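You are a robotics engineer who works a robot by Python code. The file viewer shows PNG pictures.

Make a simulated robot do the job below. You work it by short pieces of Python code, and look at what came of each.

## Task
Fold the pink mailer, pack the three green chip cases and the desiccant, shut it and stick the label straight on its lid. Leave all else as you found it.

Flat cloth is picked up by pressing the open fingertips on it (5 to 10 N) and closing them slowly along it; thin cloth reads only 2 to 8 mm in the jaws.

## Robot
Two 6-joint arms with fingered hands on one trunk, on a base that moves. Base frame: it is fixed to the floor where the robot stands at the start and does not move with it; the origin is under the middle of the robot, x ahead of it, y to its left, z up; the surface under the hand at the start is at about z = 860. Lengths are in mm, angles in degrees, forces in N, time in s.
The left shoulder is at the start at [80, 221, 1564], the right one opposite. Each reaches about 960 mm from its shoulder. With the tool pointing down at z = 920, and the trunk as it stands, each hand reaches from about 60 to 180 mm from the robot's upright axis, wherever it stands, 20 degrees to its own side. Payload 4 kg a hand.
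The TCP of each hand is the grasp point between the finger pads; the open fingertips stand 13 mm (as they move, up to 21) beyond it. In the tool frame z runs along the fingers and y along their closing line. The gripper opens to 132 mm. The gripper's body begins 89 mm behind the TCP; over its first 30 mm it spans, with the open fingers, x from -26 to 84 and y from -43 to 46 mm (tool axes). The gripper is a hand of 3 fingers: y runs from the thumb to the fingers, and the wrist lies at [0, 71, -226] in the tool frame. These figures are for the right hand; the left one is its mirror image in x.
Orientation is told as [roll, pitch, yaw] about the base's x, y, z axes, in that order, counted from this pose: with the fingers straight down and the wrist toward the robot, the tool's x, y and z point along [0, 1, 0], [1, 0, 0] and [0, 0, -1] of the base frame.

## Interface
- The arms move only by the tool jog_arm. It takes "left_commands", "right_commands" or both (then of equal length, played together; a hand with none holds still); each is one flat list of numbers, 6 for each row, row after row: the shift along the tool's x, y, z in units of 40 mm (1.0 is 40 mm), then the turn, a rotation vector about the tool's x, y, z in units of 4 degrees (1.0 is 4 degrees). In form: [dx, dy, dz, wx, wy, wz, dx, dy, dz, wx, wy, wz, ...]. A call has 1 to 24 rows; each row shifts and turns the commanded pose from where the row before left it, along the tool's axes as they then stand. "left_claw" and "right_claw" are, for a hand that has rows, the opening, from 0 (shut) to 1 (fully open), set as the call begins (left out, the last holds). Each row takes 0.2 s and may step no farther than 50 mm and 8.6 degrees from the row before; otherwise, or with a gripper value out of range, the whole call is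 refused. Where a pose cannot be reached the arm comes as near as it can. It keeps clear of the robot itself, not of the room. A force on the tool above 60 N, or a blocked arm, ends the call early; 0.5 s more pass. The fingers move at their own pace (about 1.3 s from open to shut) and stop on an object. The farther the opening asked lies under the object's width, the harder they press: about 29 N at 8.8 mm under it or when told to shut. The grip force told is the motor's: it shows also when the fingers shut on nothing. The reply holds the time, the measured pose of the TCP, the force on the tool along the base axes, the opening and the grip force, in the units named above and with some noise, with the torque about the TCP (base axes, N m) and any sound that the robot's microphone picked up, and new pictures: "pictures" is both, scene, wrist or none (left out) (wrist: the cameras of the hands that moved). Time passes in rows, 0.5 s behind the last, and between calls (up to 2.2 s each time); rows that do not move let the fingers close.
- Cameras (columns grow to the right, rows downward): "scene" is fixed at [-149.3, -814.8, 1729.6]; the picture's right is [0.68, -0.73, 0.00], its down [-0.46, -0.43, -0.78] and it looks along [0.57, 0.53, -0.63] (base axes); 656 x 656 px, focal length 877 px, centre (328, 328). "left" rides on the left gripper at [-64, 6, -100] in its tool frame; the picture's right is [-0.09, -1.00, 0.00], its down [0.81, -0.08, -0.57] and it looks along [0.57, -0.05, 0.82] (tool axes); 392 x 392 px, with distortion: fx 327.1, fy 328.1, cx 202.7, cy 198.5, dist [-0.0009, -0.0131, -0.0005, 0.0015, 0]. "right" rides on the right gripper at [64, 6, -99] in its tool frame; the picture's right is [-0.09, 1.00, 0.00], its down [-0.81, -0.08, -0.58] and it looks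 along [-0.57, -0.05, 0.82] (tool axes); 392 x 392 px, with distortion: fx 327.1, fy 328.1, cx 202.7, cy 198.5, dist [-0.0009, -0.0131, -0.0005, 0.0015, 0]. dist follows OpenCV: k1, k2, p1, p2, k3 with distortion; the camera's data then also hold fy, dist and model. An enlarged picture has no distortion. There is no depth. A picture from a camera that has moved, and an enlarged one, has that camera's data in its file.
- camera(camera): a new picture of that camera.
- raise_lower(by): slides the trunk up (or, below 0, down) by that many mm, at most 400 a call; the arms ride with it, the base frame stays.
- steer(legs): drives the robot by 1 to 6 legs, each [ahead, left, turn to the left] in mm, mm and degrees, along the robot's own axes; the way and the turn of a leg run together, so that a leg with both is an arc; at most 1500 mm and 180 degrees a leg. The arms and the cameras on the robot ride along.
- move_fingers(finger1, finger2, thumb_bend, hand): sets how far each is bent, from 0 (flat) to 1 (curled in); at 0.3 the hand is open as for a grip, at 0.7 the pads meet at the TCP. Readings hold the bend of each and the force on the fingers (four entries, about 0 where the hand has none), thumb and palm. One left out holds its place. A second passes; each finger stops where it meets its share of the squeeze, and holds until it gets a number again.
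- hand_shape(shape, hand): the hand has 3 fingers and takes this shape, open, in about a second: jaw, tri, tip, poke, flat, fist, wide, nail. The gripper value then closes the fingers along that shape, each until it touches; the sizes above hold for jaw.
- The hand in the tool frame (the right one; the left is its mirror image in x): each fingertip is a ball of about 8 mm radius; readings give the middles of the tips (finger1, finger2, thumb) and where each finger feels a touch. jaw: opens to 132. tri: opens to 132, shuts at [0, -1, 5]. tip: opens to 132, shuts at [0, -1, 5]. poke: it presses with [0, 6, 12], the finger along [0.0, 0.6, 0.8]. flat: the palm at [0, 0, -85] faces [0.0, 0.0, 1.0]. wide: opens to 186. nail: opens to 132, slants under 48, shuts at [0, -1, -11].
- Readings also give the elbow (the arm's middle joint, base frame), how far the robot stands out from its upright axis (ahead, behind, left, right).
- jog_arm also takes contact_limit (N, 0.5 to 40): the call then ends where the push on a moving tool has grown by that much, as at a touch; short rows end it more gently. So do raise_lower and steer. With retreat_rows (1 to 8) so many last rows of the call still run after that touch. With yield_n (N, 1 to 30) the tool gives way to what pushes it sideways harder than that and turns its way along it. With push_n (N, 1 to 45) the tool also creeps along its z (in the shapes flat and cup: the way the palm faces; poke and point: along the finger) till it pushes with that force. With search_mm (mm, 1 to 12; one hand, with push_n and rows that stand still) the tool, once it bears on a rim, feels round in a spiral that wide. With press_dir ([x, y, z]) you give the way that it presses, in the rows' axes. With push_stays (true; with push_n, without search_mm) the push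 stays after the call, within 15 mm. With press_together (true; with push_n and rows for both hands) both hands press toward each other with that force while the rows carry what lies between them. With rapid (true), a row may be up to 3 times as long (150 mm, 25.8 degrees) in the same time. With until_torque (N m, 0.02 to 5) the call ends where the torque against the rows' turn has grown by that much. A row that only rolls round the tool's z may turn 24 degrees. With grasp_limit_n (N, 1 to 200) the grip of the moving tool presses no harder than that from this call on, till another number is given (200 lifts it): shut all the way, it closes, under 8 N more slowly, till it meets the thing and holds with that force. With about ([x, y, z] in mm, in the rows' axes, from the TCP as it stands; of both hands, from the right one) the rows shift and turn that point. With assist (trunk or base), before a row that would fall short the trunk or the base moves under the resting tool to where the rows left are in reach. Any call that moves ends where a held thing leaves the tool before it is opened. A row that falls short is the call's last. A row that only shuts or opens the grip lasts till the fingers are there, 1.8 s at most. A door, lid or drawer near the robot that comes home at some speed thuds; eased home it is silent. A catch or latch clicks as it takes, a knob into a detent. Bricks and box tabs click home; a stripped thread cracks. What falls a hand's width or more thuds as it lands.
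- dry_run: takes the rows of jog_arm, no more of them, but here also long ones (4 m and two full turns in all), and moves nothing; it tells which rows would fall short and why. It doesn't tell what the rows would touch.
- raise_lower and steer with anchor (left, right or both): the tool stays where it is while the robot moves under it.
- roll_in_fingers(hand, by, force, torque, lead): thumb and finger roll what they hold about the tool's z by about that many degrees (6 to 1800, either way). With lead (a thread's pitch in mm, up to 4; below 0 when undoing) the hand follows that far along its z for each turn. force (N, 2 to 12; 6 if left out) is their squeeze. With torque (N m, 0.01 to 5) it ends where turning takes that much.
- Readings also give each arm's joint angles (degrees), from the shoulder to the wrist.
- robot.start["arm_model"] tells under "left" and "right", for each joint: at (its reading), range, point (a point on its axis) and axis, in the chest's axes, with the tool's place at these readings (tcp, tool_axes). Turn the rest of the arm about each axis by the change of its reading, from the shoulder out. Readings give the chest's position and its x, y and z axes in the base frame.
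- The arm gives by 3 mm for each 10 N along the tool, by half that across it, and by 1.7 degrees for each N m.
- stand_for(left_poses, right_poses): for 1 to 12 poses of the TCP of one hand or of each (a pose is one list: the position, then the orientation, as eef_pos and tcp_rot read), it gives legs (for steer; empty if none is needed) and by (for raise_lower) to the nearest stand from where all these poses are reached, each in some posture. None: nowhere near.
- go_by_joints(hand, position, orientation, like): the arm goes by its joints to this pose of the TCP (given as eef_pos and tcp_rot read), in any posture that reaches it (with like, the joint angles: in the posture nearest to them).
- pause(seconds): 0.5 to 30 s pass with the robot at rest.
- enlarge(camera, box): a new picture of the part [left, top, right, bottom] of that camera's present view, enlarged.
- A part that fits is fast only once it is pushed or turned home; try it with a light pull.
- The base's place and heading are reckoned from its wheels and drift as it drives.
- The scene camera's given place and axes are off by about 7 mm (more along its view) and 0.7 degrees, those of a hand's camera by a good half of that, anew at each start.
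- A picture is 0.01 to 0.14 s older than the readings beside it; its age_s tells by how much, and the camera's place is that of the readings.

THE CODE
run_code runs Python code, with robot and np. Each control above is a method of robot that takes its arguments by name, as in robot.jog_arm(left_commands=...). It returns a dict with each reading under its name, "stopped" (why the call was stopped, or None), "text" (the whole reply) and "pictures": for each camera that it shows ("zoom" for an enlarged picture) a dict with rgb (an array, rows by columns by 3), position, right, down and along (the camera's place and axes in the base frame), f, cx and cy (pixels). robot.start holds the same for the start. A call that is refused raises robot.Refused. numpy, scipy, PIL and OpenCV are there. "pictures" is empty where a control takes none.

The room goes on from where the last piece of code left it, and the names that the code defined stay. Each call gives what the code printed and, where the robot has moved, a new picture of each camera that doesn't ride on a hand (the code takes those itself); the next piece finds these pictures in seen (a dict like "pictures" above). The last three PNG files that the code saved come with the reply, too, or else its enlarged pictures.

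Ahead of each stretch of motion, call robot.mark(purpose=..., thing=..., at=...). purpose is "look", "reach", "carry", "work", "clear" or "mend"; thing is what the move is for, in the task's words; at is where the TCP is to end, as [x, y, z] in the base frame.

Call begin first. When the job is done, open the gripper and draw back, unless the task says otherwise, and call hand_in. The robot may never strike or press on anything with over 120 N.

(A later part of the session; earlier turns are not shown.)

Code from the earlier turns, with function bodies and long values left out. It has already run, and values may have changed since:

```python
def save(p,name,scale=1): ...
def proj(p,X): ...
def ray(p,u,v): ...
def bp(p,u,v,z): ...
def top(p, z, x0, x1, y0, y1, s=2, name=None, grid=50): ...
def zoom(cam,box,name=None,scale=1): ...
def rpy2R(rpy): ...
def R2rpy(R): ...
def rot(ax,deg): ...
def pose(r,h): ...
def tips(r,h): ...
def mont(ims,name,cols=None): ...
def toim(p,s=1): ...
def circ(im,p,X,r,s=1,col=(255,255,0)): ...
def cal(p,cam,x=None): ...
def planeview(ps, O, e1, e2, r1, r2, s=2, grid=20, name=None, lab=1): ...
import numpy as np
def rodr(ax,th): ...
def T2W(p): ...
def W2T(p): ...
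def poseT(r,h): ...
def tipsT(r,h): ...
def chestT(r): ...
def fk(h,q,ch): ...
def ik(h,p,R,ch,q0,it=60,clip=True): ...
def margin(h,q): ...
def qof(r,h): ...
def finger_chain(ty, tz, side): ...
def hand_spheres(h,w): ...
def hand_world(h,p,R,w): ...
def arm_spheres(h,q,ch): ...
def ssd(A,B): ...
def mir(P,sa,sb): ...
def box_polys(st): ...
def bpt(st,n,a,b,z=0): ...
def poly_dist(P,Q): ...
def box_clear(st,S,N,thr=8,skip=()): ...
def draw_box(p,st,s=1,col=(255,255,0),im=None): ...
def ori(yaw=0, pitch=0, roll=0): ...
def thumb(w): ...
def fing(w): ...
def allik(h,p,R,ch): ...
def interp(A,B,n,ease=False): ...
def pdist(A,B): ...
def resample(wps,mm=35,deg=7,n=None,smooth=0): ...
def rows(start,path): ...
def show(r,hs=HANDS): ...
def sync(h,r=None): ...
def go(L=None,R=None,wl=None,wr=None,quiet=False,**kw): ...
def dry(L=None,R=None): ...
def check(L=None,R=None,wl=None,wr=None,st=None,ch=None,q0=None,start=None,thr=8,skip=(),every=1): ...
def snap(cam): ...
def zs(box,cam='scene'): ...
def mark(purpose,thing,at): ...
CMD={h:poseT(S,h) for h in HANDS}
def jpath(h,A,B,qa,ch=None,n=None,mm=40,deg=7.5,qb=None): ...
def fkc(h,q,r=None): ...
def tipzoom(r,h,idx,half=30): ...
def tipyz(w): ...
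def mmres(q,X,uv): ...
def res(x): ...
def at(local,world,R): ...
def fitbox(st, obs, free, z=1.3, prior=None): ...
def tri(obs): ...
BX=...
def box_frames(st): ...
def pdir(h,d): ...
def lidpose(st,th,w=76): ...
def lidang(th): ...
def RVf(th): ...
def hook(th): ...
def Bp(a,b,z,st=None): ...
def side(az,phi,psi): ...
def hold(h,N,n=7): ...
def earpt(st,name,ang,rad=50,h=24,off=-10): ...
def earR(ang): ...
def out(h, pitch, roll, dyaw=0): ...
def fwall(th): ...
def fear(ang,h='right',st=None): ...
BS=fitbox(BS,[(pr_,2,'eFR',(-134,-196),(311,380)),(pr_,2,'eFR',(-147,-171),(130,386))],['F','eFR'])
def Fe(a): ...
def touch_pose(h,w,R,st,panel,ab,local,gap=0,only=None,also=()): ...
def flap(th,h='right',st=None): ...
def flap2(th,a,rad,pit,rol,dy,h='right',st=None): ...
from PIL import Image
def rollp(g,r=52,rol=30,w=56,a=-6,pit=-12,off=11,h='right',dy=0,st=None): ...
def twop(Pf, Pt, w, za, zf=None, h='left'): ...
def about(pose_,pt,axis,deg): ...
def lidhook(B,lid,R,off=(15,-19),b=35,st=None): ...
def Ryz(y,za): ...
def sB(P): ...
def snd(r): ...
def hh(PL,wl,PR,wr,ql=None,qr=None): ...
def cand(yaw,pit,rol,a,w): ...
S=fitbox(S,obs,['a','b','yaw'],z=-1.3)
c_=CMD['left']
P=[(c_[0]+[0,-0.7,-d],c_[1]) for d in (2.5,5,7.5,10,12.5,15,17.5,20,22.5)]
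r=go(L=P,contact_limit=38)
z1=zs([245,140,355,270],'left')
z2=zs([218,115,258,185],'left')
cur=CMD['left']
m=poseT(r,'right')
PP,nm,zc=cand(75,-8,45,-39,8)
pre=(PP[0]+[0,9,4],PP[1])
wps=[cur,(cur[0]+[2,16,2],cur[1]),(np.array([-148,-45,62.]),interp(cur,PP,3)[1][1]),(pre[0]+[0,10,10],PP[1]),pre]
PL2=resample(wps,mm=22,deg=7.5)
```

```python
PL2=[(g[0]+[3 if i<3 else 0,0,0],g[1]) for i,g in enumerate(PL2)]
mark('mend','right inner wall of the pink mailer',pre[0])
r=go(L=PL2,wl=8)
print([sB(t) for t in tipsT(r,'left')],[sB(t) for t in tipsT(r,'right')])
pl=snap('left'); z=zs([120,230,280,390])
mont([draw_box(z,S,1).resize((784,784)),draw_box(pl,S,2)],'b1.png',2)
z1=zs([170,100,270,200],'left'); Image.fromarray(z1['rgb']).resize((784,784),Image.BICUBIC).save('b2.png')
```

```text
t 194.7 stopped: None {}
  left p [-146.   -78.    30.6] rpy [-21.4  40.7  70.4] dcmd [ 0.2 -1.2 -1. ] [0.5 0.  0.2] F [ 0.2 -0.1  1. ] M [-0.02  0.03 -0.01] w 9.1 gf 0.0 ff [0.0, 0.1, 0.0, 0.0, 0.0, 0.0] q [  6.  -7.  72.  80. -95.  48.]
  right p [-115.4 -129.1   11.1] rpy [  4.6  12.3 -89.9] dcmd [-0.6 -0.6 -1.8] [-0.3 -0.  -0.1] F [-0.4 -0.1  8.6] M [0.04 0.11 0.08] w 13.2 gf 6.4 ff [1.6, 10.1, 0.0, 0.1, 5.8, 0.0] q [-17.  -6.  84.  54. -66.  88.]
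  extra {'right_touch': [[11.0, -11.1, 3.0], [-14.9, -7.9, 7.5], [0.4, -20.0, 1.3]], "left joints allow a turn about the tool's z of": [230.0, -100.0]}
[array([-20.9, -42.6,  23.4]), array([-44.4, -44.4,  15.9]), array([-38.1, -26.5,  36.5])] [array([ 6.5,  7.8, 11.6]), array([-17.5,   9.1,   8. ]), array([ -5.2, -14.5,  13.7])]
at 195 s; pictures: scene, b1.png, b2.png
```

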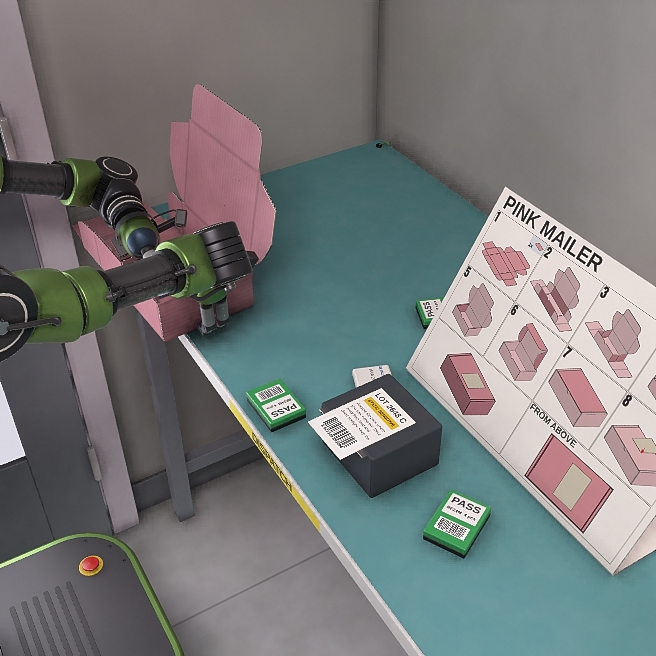

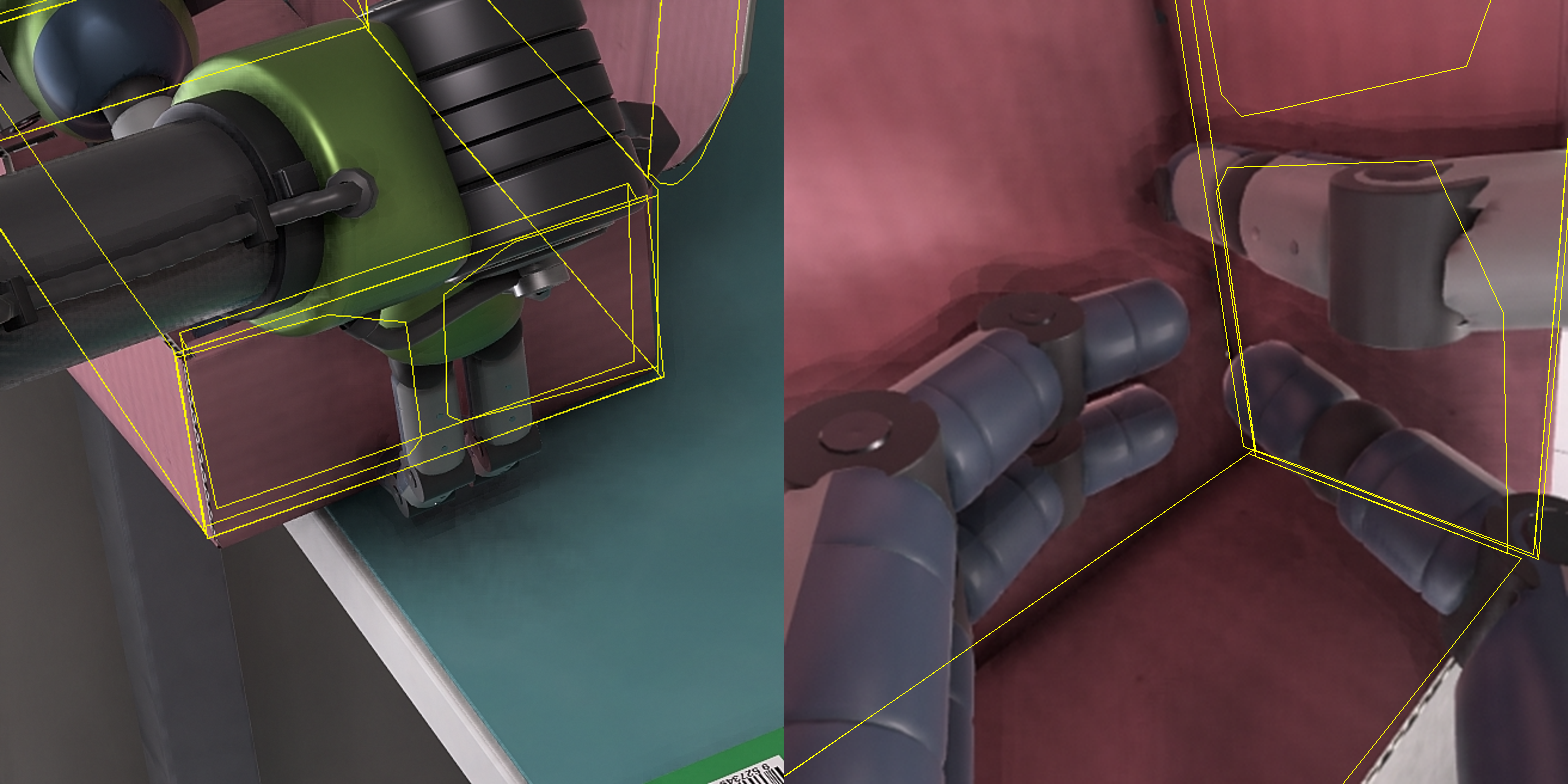

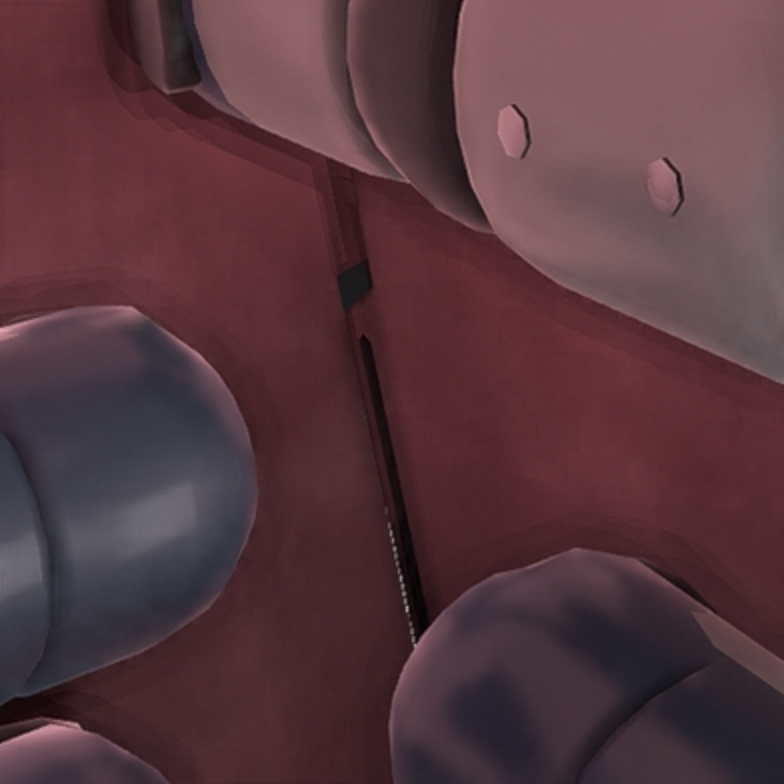

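```python
k=784/656
obs=[(z,k,'base',(-80.5,-123.5),(218,548)),(z,k,'base',(80.5,-123.5),(652,372)),(z,k,'oR',(-80.5,-197.3),(182,357)),(z,k,'oR',(80.5,-197.3),(640,197))]
S=fitbox(S,obs,['a','b','yaw'],z=-1.3)
for k_ in ('a','b','yaw'): BX[k_]=S[k_]; BS[k_]=S[k_]
print([sB(t) for t in tipsT(r,'left')],[sB(t) for t in tipsT(r,'right')])
sync('left'); c_=CMD['left']
st_=sB(tipsT(r,'left')[2])[1]
d=(-15.4-st_)      # thumb touched at s=-15.4 before
print(d)
P=[(c_[0]+[2,-d*0.6,-1],c_[1]),(c_[0]+[3,-d-1,-3],c_[1]),(c_[0]+[3,-d-3,-6],c_[1])]
mark('work','right inner wall of the pink mailer',P[-1][0])
r=go(L=P+[P[-1]])
print([sB(t) for t in tipsT(r,'left')],[sB(t) for t in tipsT(r,'right')])
```

```text
{'a': -116.2, 'b': 7.5, 'yaw': 2.8} res [-1.8  0.1  1.1 -0.2 -0.2  1.6  0.4 -2.8]
[array([-18.3, -42.7,  23.4]), array([-41.6, -46. ,  15.9]), array([-36.4, -27.8,  36.5])] [array([ 6.1,  9.1, 11.6]), array([-17.9,   9.1,   8. ]), array([ -4.3, -13.8,  13.7])]
12.4
t 196.1 stopped: None {}
  left p [-141.7  -91.8   27.8] rpy [-21.3  40.7  70.2] dcmd [1.3 1.6 3.2] [ 0.   0.1 -0.3] F [0.5 4.1 2.5] M [0.05 0.   0.01] w 7.7 gf 0.0 ff [0.0, 1.9, 0.1, 0.0, 3.6, 0.0] q [  3.  -6.  70.  81. -92.  48.]
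  right p [-115.3 -129.    11.2] rpy [  4.5  12.2 -90. ] dcmd [-0.5 -0.6 -1.7] [-0.4  0.1 -0.2] F [-0.3 -2.5 10.4] M [0.05 0.16 0.06] w 13.4 gf 6.8 ff [1.6, 12.1, 0.0, 0.0, 4.8, 0.1] q [-17.  -6.  84.  54. -66.  88.]
  extra {'left_touch': [None, [14.3, 32.9, -2.7], [-5.3, -18.0, 7.4]], 'right_touch': [[10.1, -10.8, 3.7], [-13.8, -7.2, 7.4], [0.5, -19.7, 1.9]], "left joints allow a turn about the tool's z of": [230.0, -100.0]}
[array([-14.7, -28.7,  20.5]), array([-38. , -30.3,  14.2]), array([-33.1, -16.1,  33.5])] [array([ 6.2,  9.1, 11.7]), array([-17.8,   9. ,   8.2]), array([ -4.2, -13.9,  13.7])]
at 196 s; pictures: scene
```

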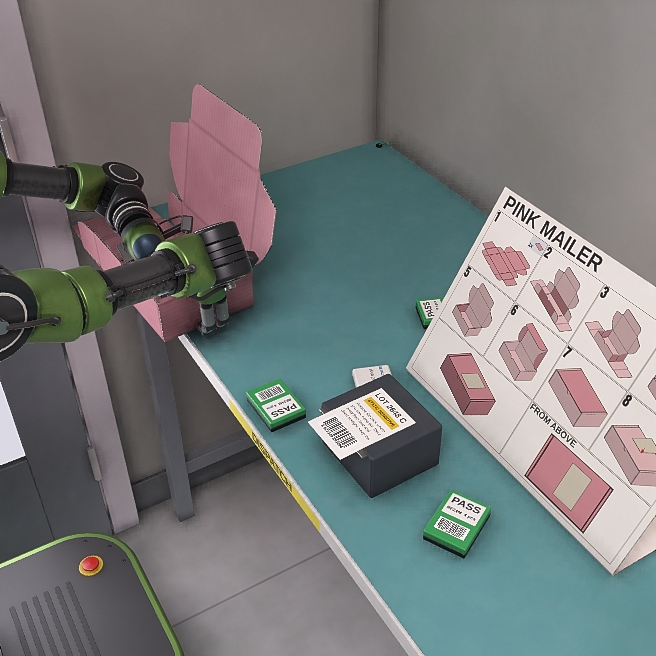

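```python
c_=CMD['left']
P=[(c_[0]+[2,-1.5,-4],c_[1])]*2
r=go(L=P)
print([sB(t) for t in tipsT(r,'left')],[sB(t) for t in tipsT(r,'right')])
# plan for the right hand
WT=14
RT=out('right',-6,10,2.8)
HV=at(thumb(WT),Bp(0,-123.5+5.5,97),RT)
m=poseT(r,'right')
wps=[m,(m[0]+[0,-8,12],m[1]),(m[0]+[2,-8,84],RT),HV]
PR2=resample(wps,mm=26,deg=7)
ml=poseT(r,'left')
for g in PR2: print(np.round(g[0]),hh(ml,8,g,34),box_clear(S,*hand_world('right',*g,34),thr=12,skip=('eFR','eBR')))
```

```text
t 197.2 stopped: None {}
  left p [-142.7  -92.6   24.5] rpy [-21.4  40.7  70.2] dcmd [-1.7  2.3  3.9] [-0.  -0.  -0.2] F [-1.6  8.9  9.9] M [0.15 0.01 0.02] w 8.5 gf 0.0 ff [0.0, 7.2, 0.0, 0.0, 8.0, 0.0] q [  3.  -6.  70.  81. -92.  47.]
  right p [-115.3 -128.9   11.3] rpy [  4.6  12.2 -90. ] dcmd [-0.5 -0.5 -1.6] [-0.4 -0.  -0.2] F [ 0.7 -3.1  7.7] M [0.04 0.14 0.05] w 12.8 gf 7.4 ff [2.0, 13.8, 0.1, 0.0, 4.4, 0.0] q [-17.  -6.  84.  54. -66.  88.]
  extra {'left_touch': [None, [13.5, 31.0, -3.8], [-5.0, -19.3, 8.6]], 'right_touch': [[10.6, -9.5, 3.3], [-13.8, -7.4, 8.3], [0.6, -19.2, 1.7]], "left joints allow a turn about the tool's z of": [230.0, -100.0]}
[array([-15.7, -28. ,  17.3]), array([-39.3, -29.2,  12.1]), array([-33.4, -14.5,  31. ])] [array([ 6.2,  9. , 11.8]), array([-17.8,   8.9,   8.2]), array([ -4.7, -12.9,  14.3])]
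[-115. -137.   33.] (np.float64(14.3), np.str_('th'), np.str_('th')) {'oR': ('thtip', -4.6), 'sR': ('th', 2.3), 'iR': ('th', -9.5)}
[-114. -137.   58.] (np.float64(20.2), np.str_('th'), np.str_('th')) {'oR': ('thtip', -4.6), 'sR': ('th', -1.9), 'iR': ('thtip', -8.8)}
[-114. -137.   82.] (np.float64(27.3), np.str_('th'), np.str_('th')) {'oR': ('thtip', -0.6), 'sR': ('thtip', -4.8), 'iR': ('thtip', -4.8)}
[-110. -126.   98.] (np.float64(32.4), np.str_('th'), np.str_('th')) {}
at 197 s; pictures: scene
```

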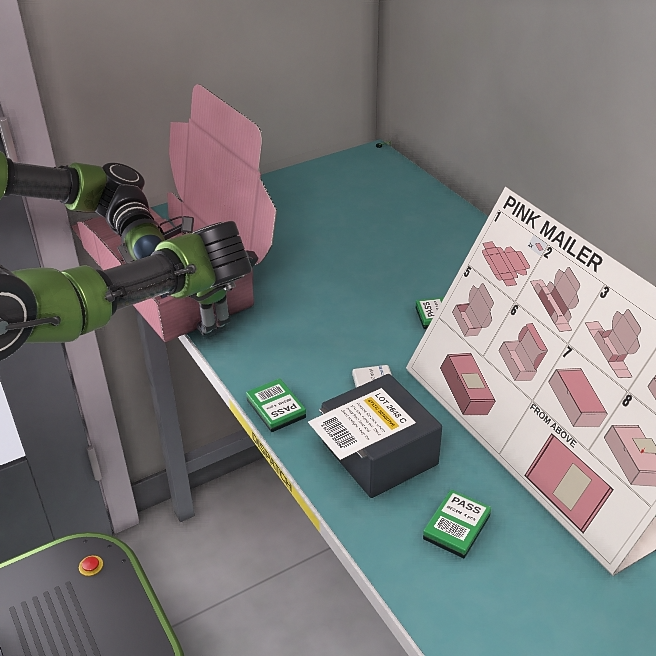

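```python
WT=30
HV=at(thumb(WT),Bp(0,-123.5+5.5,97),RT)
CMD['right']=(m[0]+[0,0,-2],m[1])
PR2=[(m[0]+[0,1,0.5],m[1]),(m[0]+[0,6,4],m[1]),(m[0]+[1,11,25],m[1]),(m[0]+[2,11,55],RT),(m[0]+[3,9,85],RT),(HV[0]+[0,6,6],RT),HV]
for g in PR2: print(np.round(g[0]),hh(ml,8,g,WT),box_clear(S,*hand_world('right',*g,WT),thr=12,skip=('eFR','eBR')))
mark('reach','top of the right inner wall of the pink mailer',HV[0])
r=go(R=PR2,wr=WT,grasp_limit_n=200)
print([sB(t) for t in tipsT(r,'left')],[sB(t) for t in tipsT(r,'right')])
pl=snap('left'); pr=snap('right'); z=zs([120,230,280,390])
z1=zs([150,100,250,200],'left')
mont([draw_box(z,S,1).resize((784,784)),draw_box(pr,S,2),Image.fromarray(z1['rgb']).resize((784,784),Image.BICUBIC),Image.fromarray(pr['rgb']).resize((784,784),Image.BICUBIC)],'b1.png',2)
```

```text
[-115. -128.   12.] (np.float64(-0.4), np.str_('f1tip'), np.str_('th')) {'base': ('thtip', 1.8), 'oR': ('thtip', 2.4), 'sR': ('th', 0.5), 'iR': ('thtip', -5.2), 'wR': ('cam', 11.8)}
[-115. -123.   15.] (np.float64(-2.0), np.str_('f1tip'), np.str_('th')) {'base': ('thtip', 5.3), 'oR': ('thtip', 7.4), 'sR': ('th', 6.6), 'iR': ('thtip', -0.1), 'wR': ('cam', 11.5)}
[-114. -118.   36.] (np.float64(8.9), np.str_('f1tip'), np.str_('thtip')) {'iR': ('thtip', 5.6)}
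[-113. -118.   66.] (np.float64(22.6), np.str_('th'), np.str_('th')) {'sR': ('th', 10.2), 'iR': ('thtip', 6.6)}
[-112. -120.   96.] (np.float64(29.1), np.str_('th'), np.str_('th')) {}
[-110. -128.  103.] (np.float64(35.2), np.str_('th'), np.str_('th')) {}
[-110. -134.   97.] (np.float64(34.9), np.str_('th'), np.str_('th')) {'sR': ('thtip', 9.4), 'iR': ('thtip', 9.4)}
t 199.9 stopped: None {}
  left p [-141.9  -93.    23.3] rpy [-21.1  40.6  70.5] dcmd [-0.9  1.9  2.7] [ 0.2  0.2 -0.1] F [-1.2  5.9 11.3] M [0.21 0.08 0.05] w 7.9 gf 0.2 ff [0.0, 12.9, 0.0, 0.1, 10.6, 0.0] q [  3.  -6.  70.  81. -92.  48.]
  right p [-111.7 -138.4   97.8] rpy [  6.4   9.4 -87.2] dcmd [-2.  -4.1  0.9] [-0.3  0.1  0. ] F [-0.2  0.1  0.6] M [ 0.01 -0.01 -0.01] w 29.9 gf 0.1 ff [0.0, 0.0, 0.0, 0.0, 0.1, 0.0] q [-17.  -8. 102.  47. -77.  98.]
  extra {'left_touch': [None, [13.5, 31.6, -3.2], [-4.8, -20.3, 9.0]], "right joints allow a turn about the tool's z of": [60.0, -60.0]}
[array([-14.9, -27.6,  16. ]), array([-38.3, -29.4,   9.9]), array([-34.1, -12.6,  28.3])] [array([ 9.6, 44.7, 90.3]), array([-14.4,  43.2,  87.2]), array([-2.7, -1.7, 97.3])]
at 200 s; pictures: scene, b1.png
```

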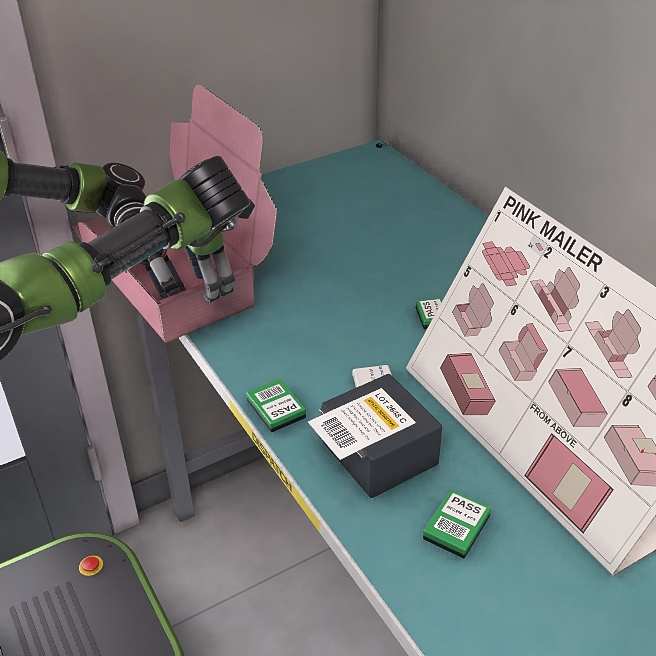

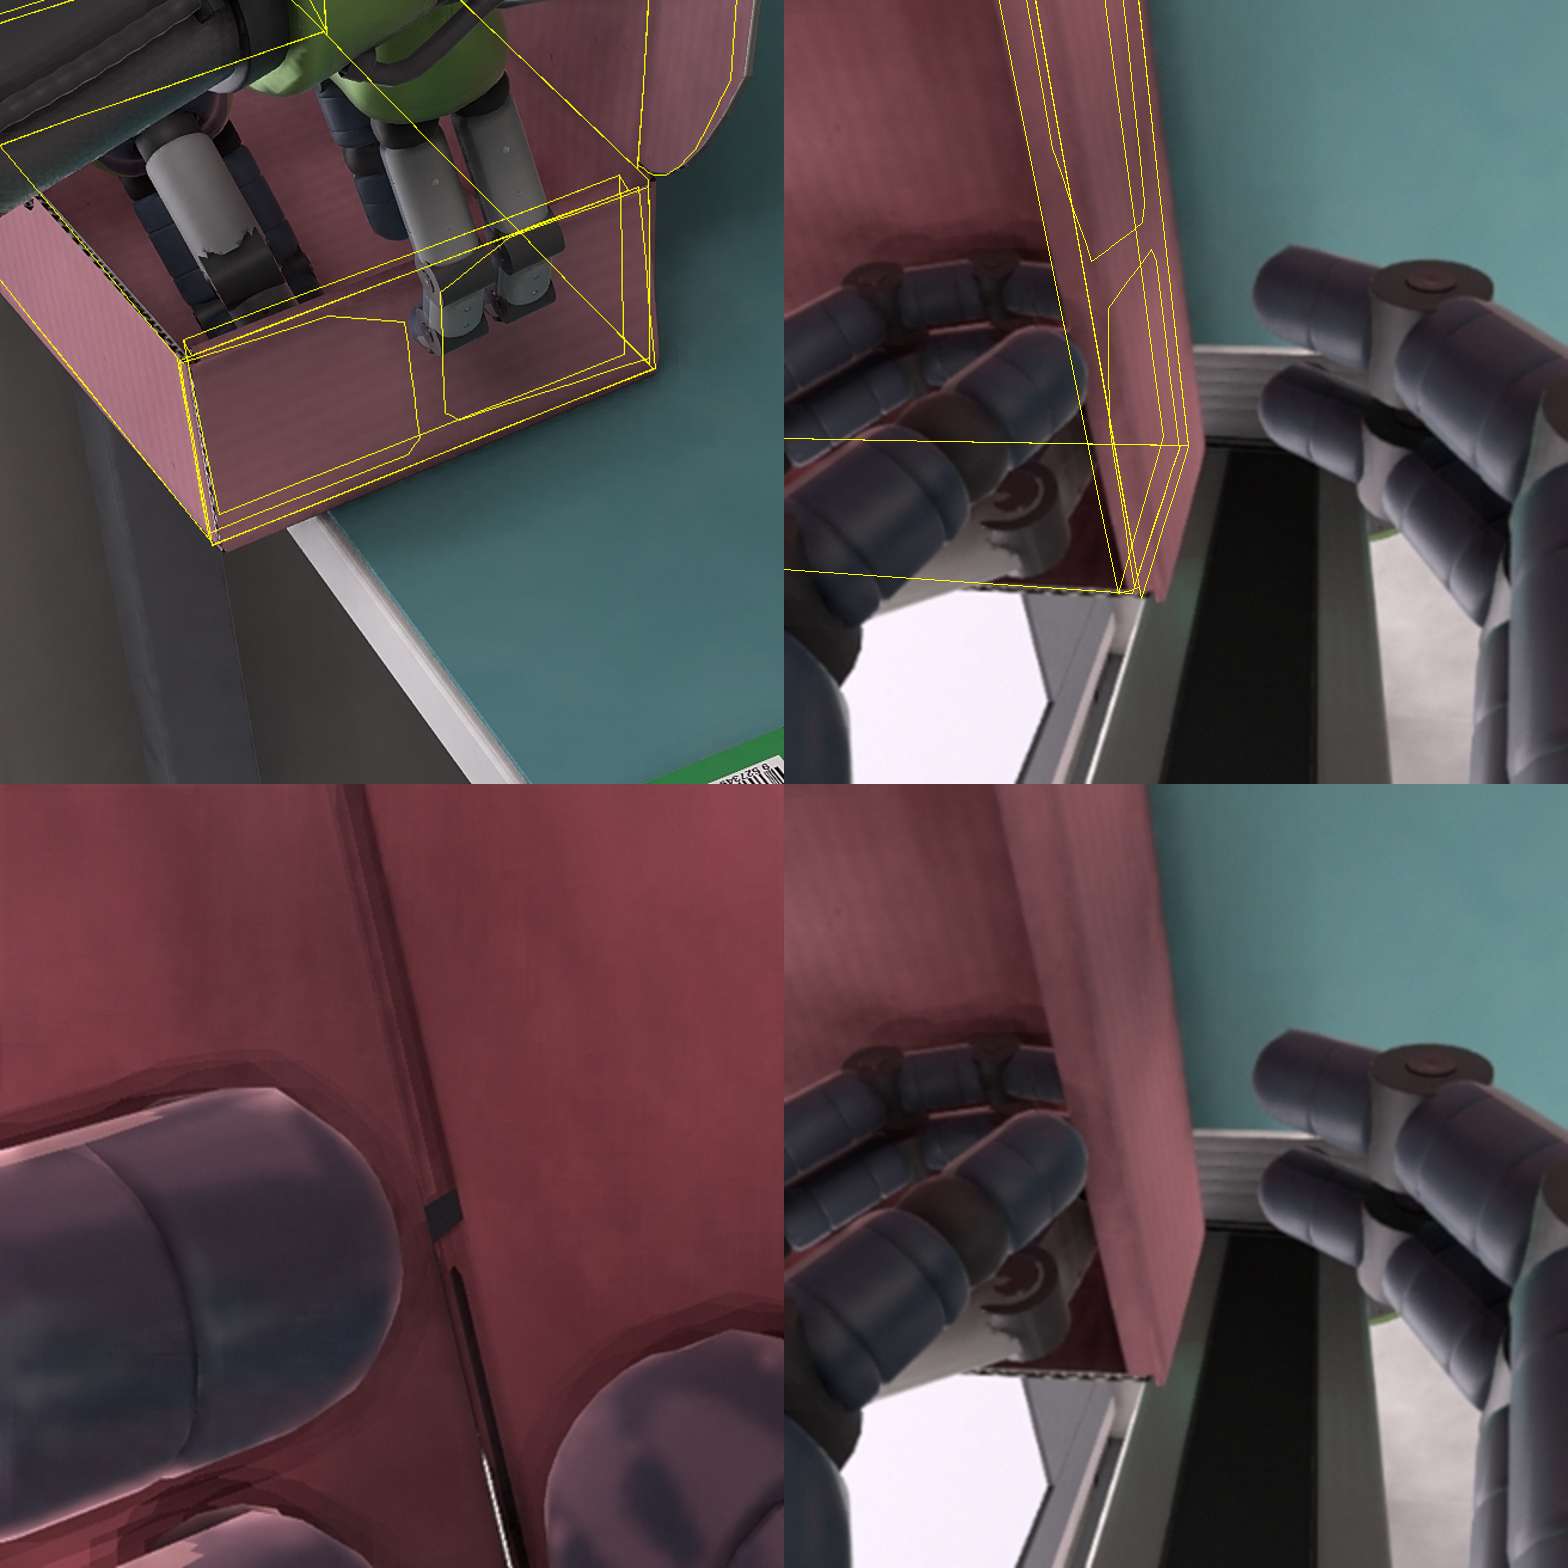

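```python
th_=tipsT(r,'right')[2]
z1=zs([90,130,200,240],'right'); Image.fromarray(z1['rgb']).resize((784,784),Image.BICUBIC).save('b1.png')
print('thumb px',proj(pr,T2W(th_))*2,proj(z1,T2W(th_))*2, 'r px',np.linalg.norm(proj(z1,T2W(th_+[0,-8.3,0]))-proj(z1,T2W(th_)))*2)
for u,v in ((212,0),(272,270),(346,590)):
    print([sB(W2T(bp(pr,u/2,v/2,860+zz))) for zz in (79,)])
```

```text
thumb px [267.04 384.35] [310.57 442.99] r px 152.60981608567772
[array([59.4, -5.4, 79. ])]
[array([13.2, -4.2, 79. ])]
[array([-73.6,  -1.4,  79. ])]
at 200 s; pictures: b1.png
```

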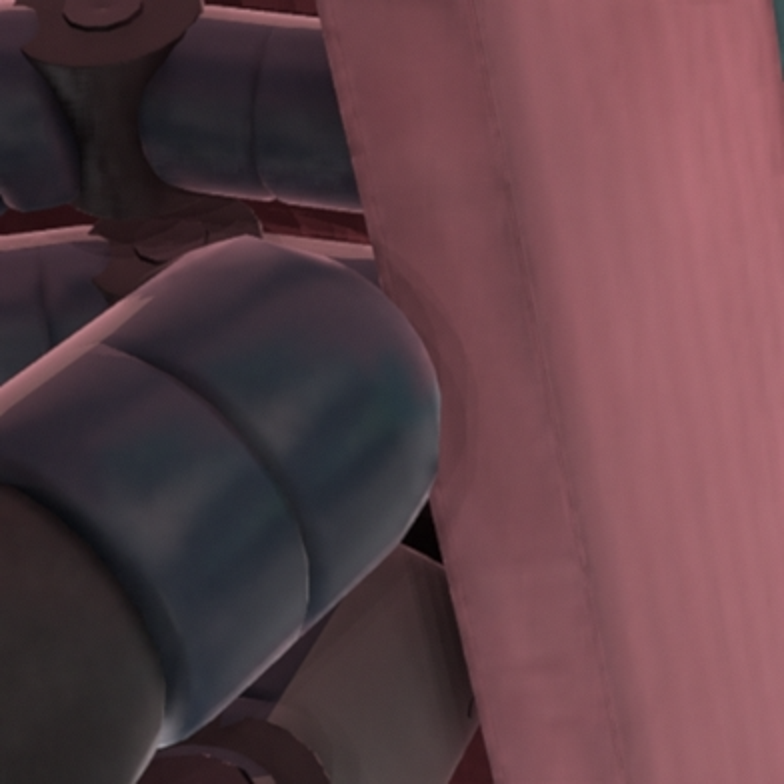

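```python
sync('right'); c_=CMD['right']
P=[(c_[0]+[0,-3,-d],c_[1]) for d in (4,8,11,14,17,19)]
mark('work','top of the right inner wall of the pink mailer',P[-1][0])
r=go(R=P+[P[-1]])
print([sB(t) for t in tipsT(r,'left')],[sB(t) for t in tipsT(r,'right')])
print([ (k,r[k]) for k in r.keys() if not (k.startswith('left') or k.startswith('right') or k in ('text','pictures'))][:4])
z1=zs([150,100,250,200],'left'); z2=zs([90,130,200,240],'right')
mont([Image.fromarray(x['rgb']).resize((784,784),Image.BICUBIC) for x in (z1,z2)],'b1.png',2)
```

```text
t 201.8 stopped: None {}
  left p [-142.   -93.2   23.7] rpy [-21.1  40.6  70.5] dcmd [-1.   1.7  3.1] [ 0.2  0.2 -0.1] F [ 0.4  5.6 11.2] M [0.16 0.14 0.03] w 7.9 gf 0.2 ff [0.1, 15.4, 0.0, 0.1, 11.9, 0.0] q [  3.  -6.  70.  81. -92.  48.]
  right p [-110.8 -139.8   84.4] rpy [  6.5  10.2 -87.3] dcmd [0.9 1.6 5.6] [ 0.8 -0.1 -0.1] F [-1.6 -1.1 15.5] M [0.4  0.09 0.06] w 31.6 gf 0.1 ff [0.1, 0.0, 0.1, 0.0, 15.3, 0.0] q [-16.  -8.  99.  49. -76.  95.]
  extra {'left_touch': [None, [13.2, 32.8, -3.9], [-4.4, -18.9, 9.7]], 'right_touch': [None, None, [-3.7, -24.8, 13.1]], "right joints allow a turn about the tool's z of": [60.0, -70.0]}
[array([-15.1, -27.4,  16.4]), array([-38.4, -29.1,  10.3]), array([-34. , -12.9,  29. ])] [array([10.5, 46. , 76.6]), array([-13.6,  44.4,  73.5]), array([-1.5, -0.4, 85.5])]
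[('stopped', None), ('time', 201.8), ('trunk travel left (down, up)', [-811.0, 29.0]), ('robot x, y, heading', [100.6, 188.1, -16.4])]
at 202 s; pictures: scene, b1.png
```

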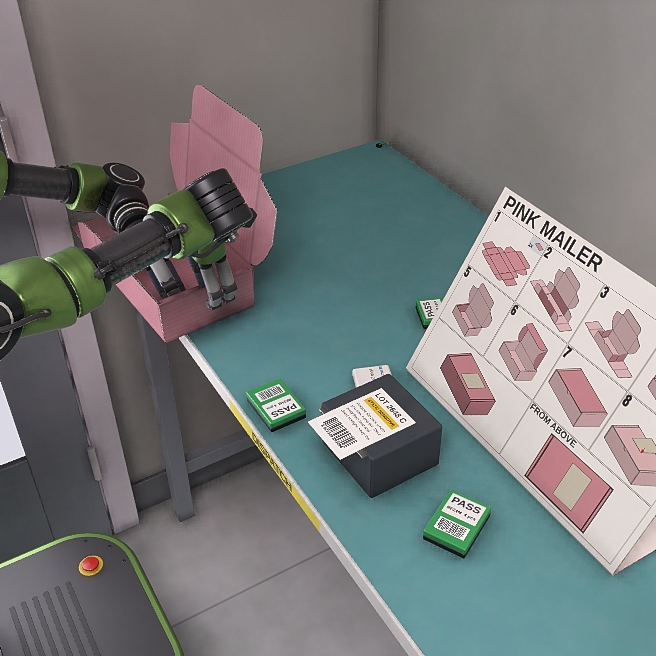

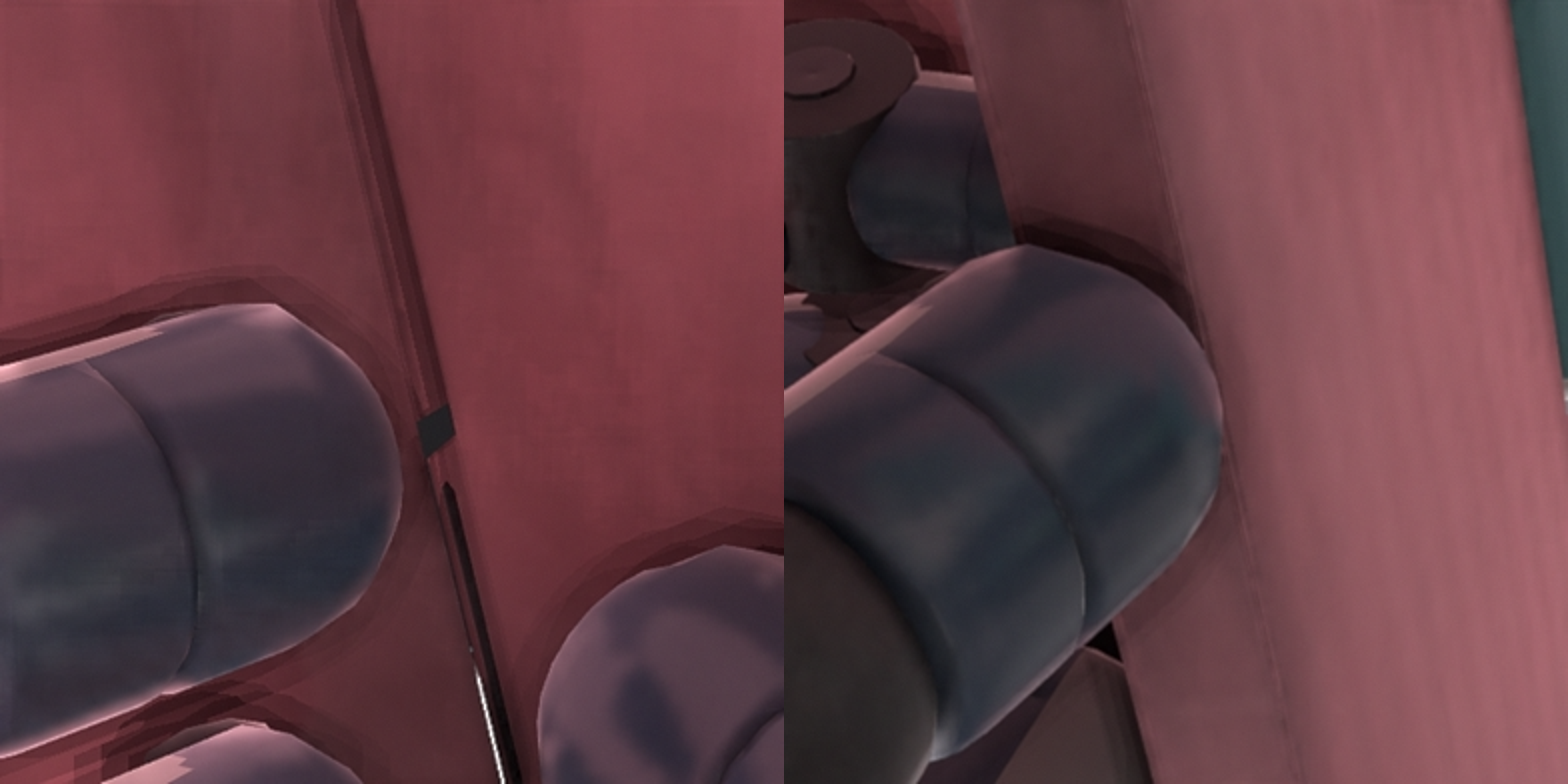

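```python
c_=CMD['right']
P=[(c_[0]+[0,-0.15*d,-d],c_[1]) for d in (2,4,6,8,10,12,13.5)]
r=go(R=P,contact_limit=31)
print([sB(t) for t in tipsT(r,'left')],[sB(t) for t in tipsT(r,'right')])
print([ (k,r[k]) for k in r.keys() if not (k.startswith('left') or k.startswith('right') or k in ('text','pictures'))][:4])
z1=zs([150,100,250,200],'left'); z2=zs([90,130,200,240],'right')
mont([Image.fromarray(x['rgb']).resize((784,784),Image.BICUBIC) for x in (z1,z2)],'b1.png',2)
```

```text
t 203.8 stopped: None {}
  left p [-143.3  -92.8   24.7] rpy [-21.6  40.6  70.3] dcmd [-2.3  2.2  4.1] [ 0.  -0.2  0. ] F [ 1.9  5.2 12.2] M [0.11 0.08 0.06] w 10.0 gf 0.0 ff [0.0, 16.9, 0.0, 0.1, 11.9, 0.0] q [  3.  -6.  70.  81. -92.  47.]
  right p [-110.6 -138.4   82.9] rpy [  7.3  11.7 -86.6] dcmd [ 1.1  5.  17.6] [ 2.3 -0.8  0.4] F [-5.8 -1.2 39.8] M [0.95 0.11 0.16] w 31.3 gf 0.0 ff [0.0, 0.0, 0.0, 0.0, 41.3, 0.1] q [-15.  -8.  98.  51. -76.  93.]
  extra {'left_touch': [None, [15.3, 17.3, 11.1], [-5.0, -20.0, 9.2]], 'right_touch': [None, None, [-0.6, -22.9, 11.1]], "right joints allow a turn about the tool's z of": [60.0, -70.0]}
[array([-16.3, -27.9,  17.5]), array([-39.2, -31.2,  10. ]), array([-36.2, -12.8,  31. ])] [array([11.1, 44.3, 74.7]), array([-13. ,  42.8,  71.3]), array([-1. , -1.4, 83.7])]
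[('stopped', None), ('time', 203.8), ('trunk travel left (down, up)', [-811.0, 29.0]), ('robot x, y, heading', [100.6, 188.1, -16.4])]
at 204 s; pictures: scene, b1.png
```

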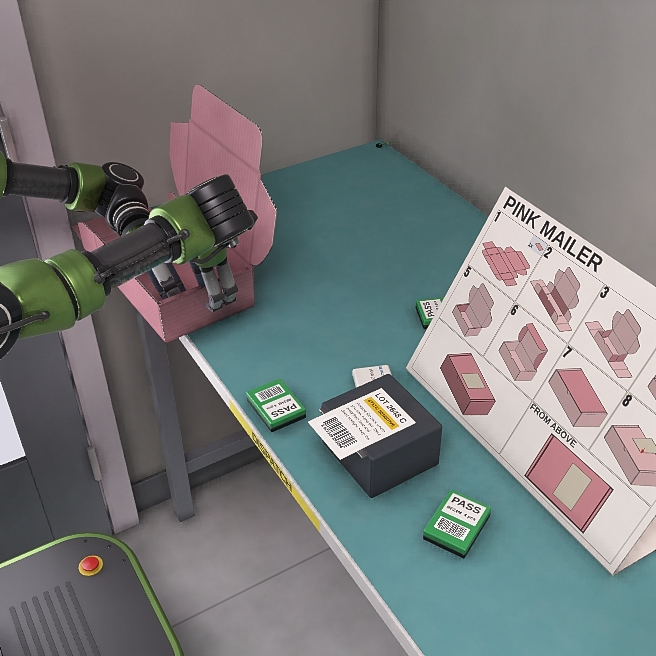

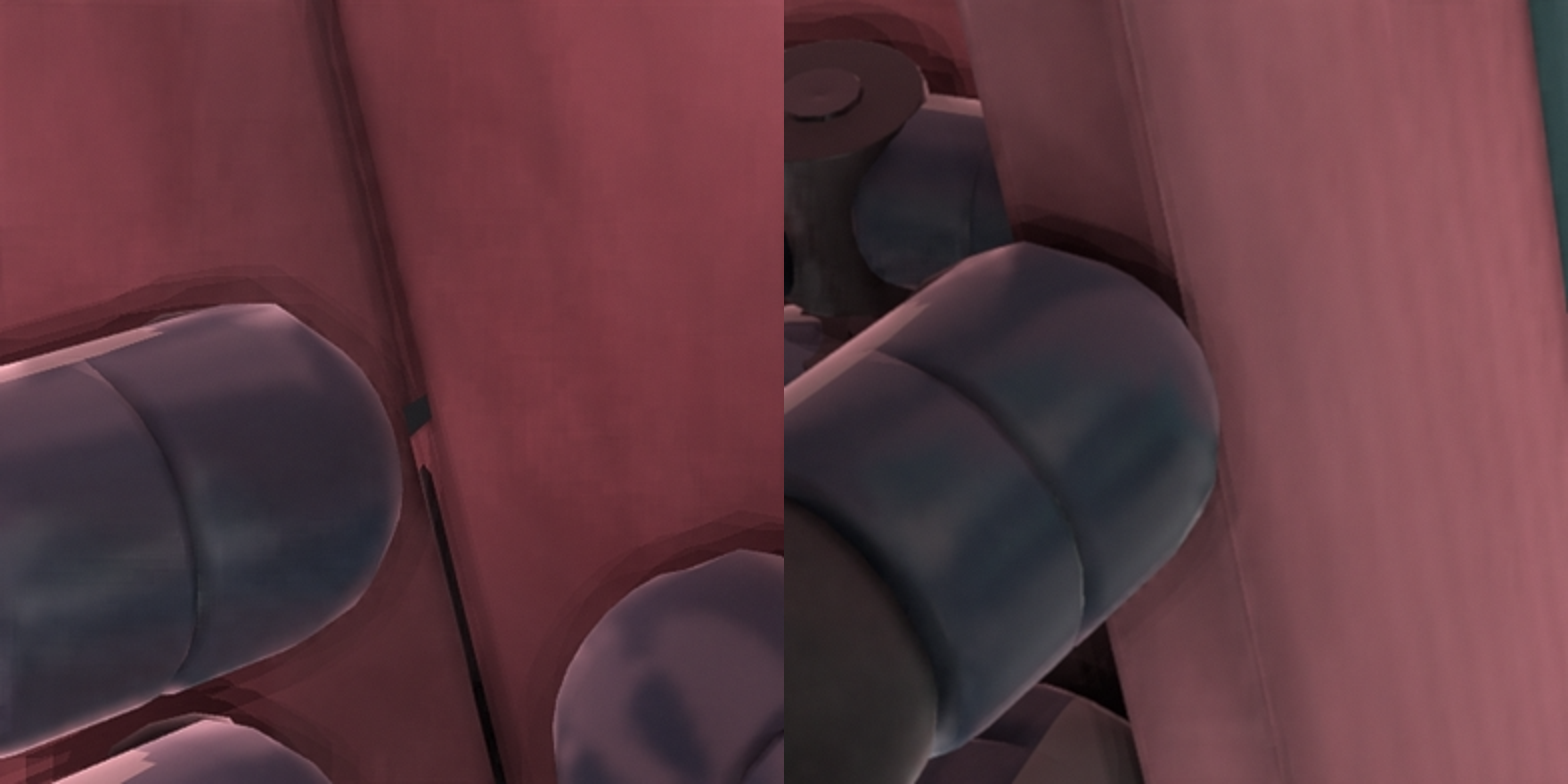

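```python
c_=CMD['right']; l_=CMD['left']
PRr=[(c_[0]+[0.2*d,-0.1*d,-d],c_[1]) for d in (1,2,3,4,4.5,4.5,4.5)]
PLl=[(l_[0]+[0,d,dz],l_[1]) for d,dz in ((2,1),(4,2),(6,2),(7,2),(7,2),(7,2),(7,2))]
r=go(L=PLl,R=PRr)
print([sB(t) for t in tipsT(r,'left')],[sB(t) for t in tipsT(r,'right')])
print([ (k,r[k]) for k in r.keys() if not (k.startswith('left') or k.startswith('right') or k in ('text','pictures'))][:4])
z1=zs([165,100,265,200],'left'); z2=zs([90,130,200,240],'right')
mont([Image.fromarray(x['rgb']).resize((784,784),Image.BICUBIC) for x in (z1,z2)],'b1.png',2)
```

```text
t 205.8 stopped: None {}
  left p [-143.8  -88.4   28.2] rpy [-21.5  40.8  70.4] dcmd [-2.8 -0.5  5.6] [-0.1 -0.   0.1] F [ 0.7 -0.4 11.1] M [ 0.09  0.07 -0.01] w 9.5 gf 0.1 ff [0.0, 11.9, 0.0, 0.0, 1.0, 0.0] q [  4.  -6.  70.  81. -93.  48.]
  right p [-110.  -139.7   79.7] rpy [  7.4  12.2 -86.6] dcmd [ 0.8  4.2 18.9] [ 2.8 -0.8  0.4] F [-5.4 -2.1 42.3] M [1.16 0.04 0.18] w 30.9 gf 0.0 ff [0.0, 0.0, 0.0, 0.1, 47.6, 0.0] q [-15.  -8.  97.  51. -76.  92.]
  extra {'left_mean force': [0.64, 0.92, 10.66], 'left_touch': [None, [15.9, 19.8, 11.5], [-4.4, -19.6, 16.6]], 'right_mean force': [-5.93, -1.92, 44.02], 'right_touch': [None, None, [-0.7, -26.0, 11.9]], "left joints allow a turn about the tool's z of": [230.0, -100.0], "right joints allow a turn about the tool's z of": [60.0, -80.0]}
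[array([-16.6, -32.2,  21. ]), array([-38.6, -36.2,  12. ]), array([-37. , -13.6,  36. ])] [array([11.6, 45.6, 71.4]), array([-12.4,  44.1,  67.9]), array([-0.4, -1.8, 81. ])]
[('stopped', None), ('time', 205.8), ('trunk travel left (down, up)', [-811.0, 29.0]), ('robot x, y, heading', [100.6, 188.1, -16.4])]
at 206 s; pictures: scene, b1.png
```

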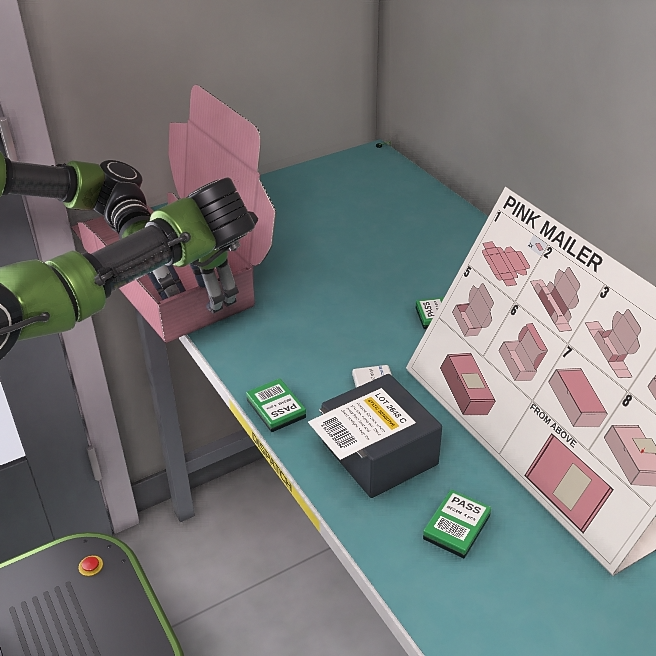

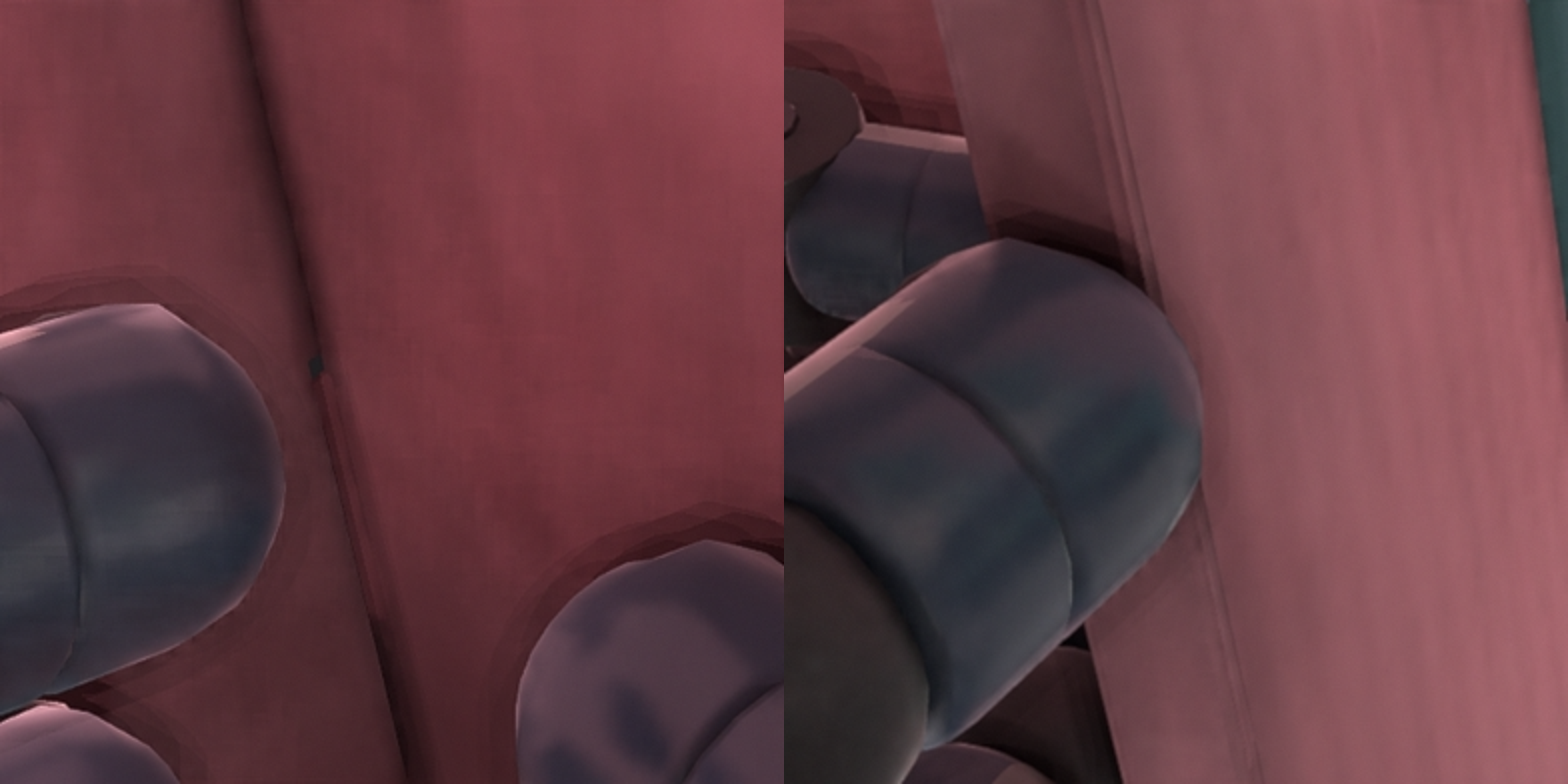

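```python
def heard(r): return [l for l in r['text'].split('\n') if not l.startswith(('left','right','time','trunk','robot x','stands','chest'))]
print(heard(r))
c_=CMD['right']
PRr=[(c_[0]+[0.2*d,-0.1*d,-d],c_[1]) for d in (1.5,3,4,4,4)]
r=go(R=PRr)
print([sB(t) for t in tipsT(r,'right')],heard(r))
z1=zs([165,100,265,200],'left'); z2=zs([165,0,265,100],'left')
mont([Image.fromarray(x['rgb']).resize((784,784),Image.BICUBIC) for x in (z1,z2)],'b1.png',2)
```

```text
[]
t 207.3 stopped: None {}
  left p [-143.7  -88.3   27.9] rpy [-21.7  40.7  70.1] dcmd [-2.8 -0.4  5.3] [-0.1 -0.2 -0.1] F [ 0.4 -1.2  8.9] M [ 0.04  0.05 -0.02] w 8.1 gf 0.1 ff [0.0, 9.3, 0.0, 0.0, 0.0, 0.0] q [  4.  -6.  70.  81. -93.  48.]
  right p [-109.7 -139.8   79.2] rpy [  7.6  12.6 -86.2] dcmd [ 0.4  4.5 22.4] [ 3.3 -1.   0.8] F [-9.  -1.7 50.2] M [1.38 0.12 0.29] w 31.9 gf 0.1 ff [0.0, 0.0, 0.1, 0.0, 55.7, 0.1] q [-14.  -7.  97.  52. -76.  91.]
  extra {'left_mean force': [0.71, -1.7, 9.57], 'left_touch': [None, [15.9, 20.1, 10.6], None], 'right_mean force': [-8.47, 0.48, 51.08], 'right_touch': [None, None, [0.7, -25.7, 12.0]], "right joints allow a turn about the tool's z of": [60.0, -80.0]}
[array([12.1, 45.5, 70.8]), array([-11.9,  44.2,  67.3]), array([-0.2, -1.7, 80.7])] []
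at 207 s; pictures: scene, b1.png
```

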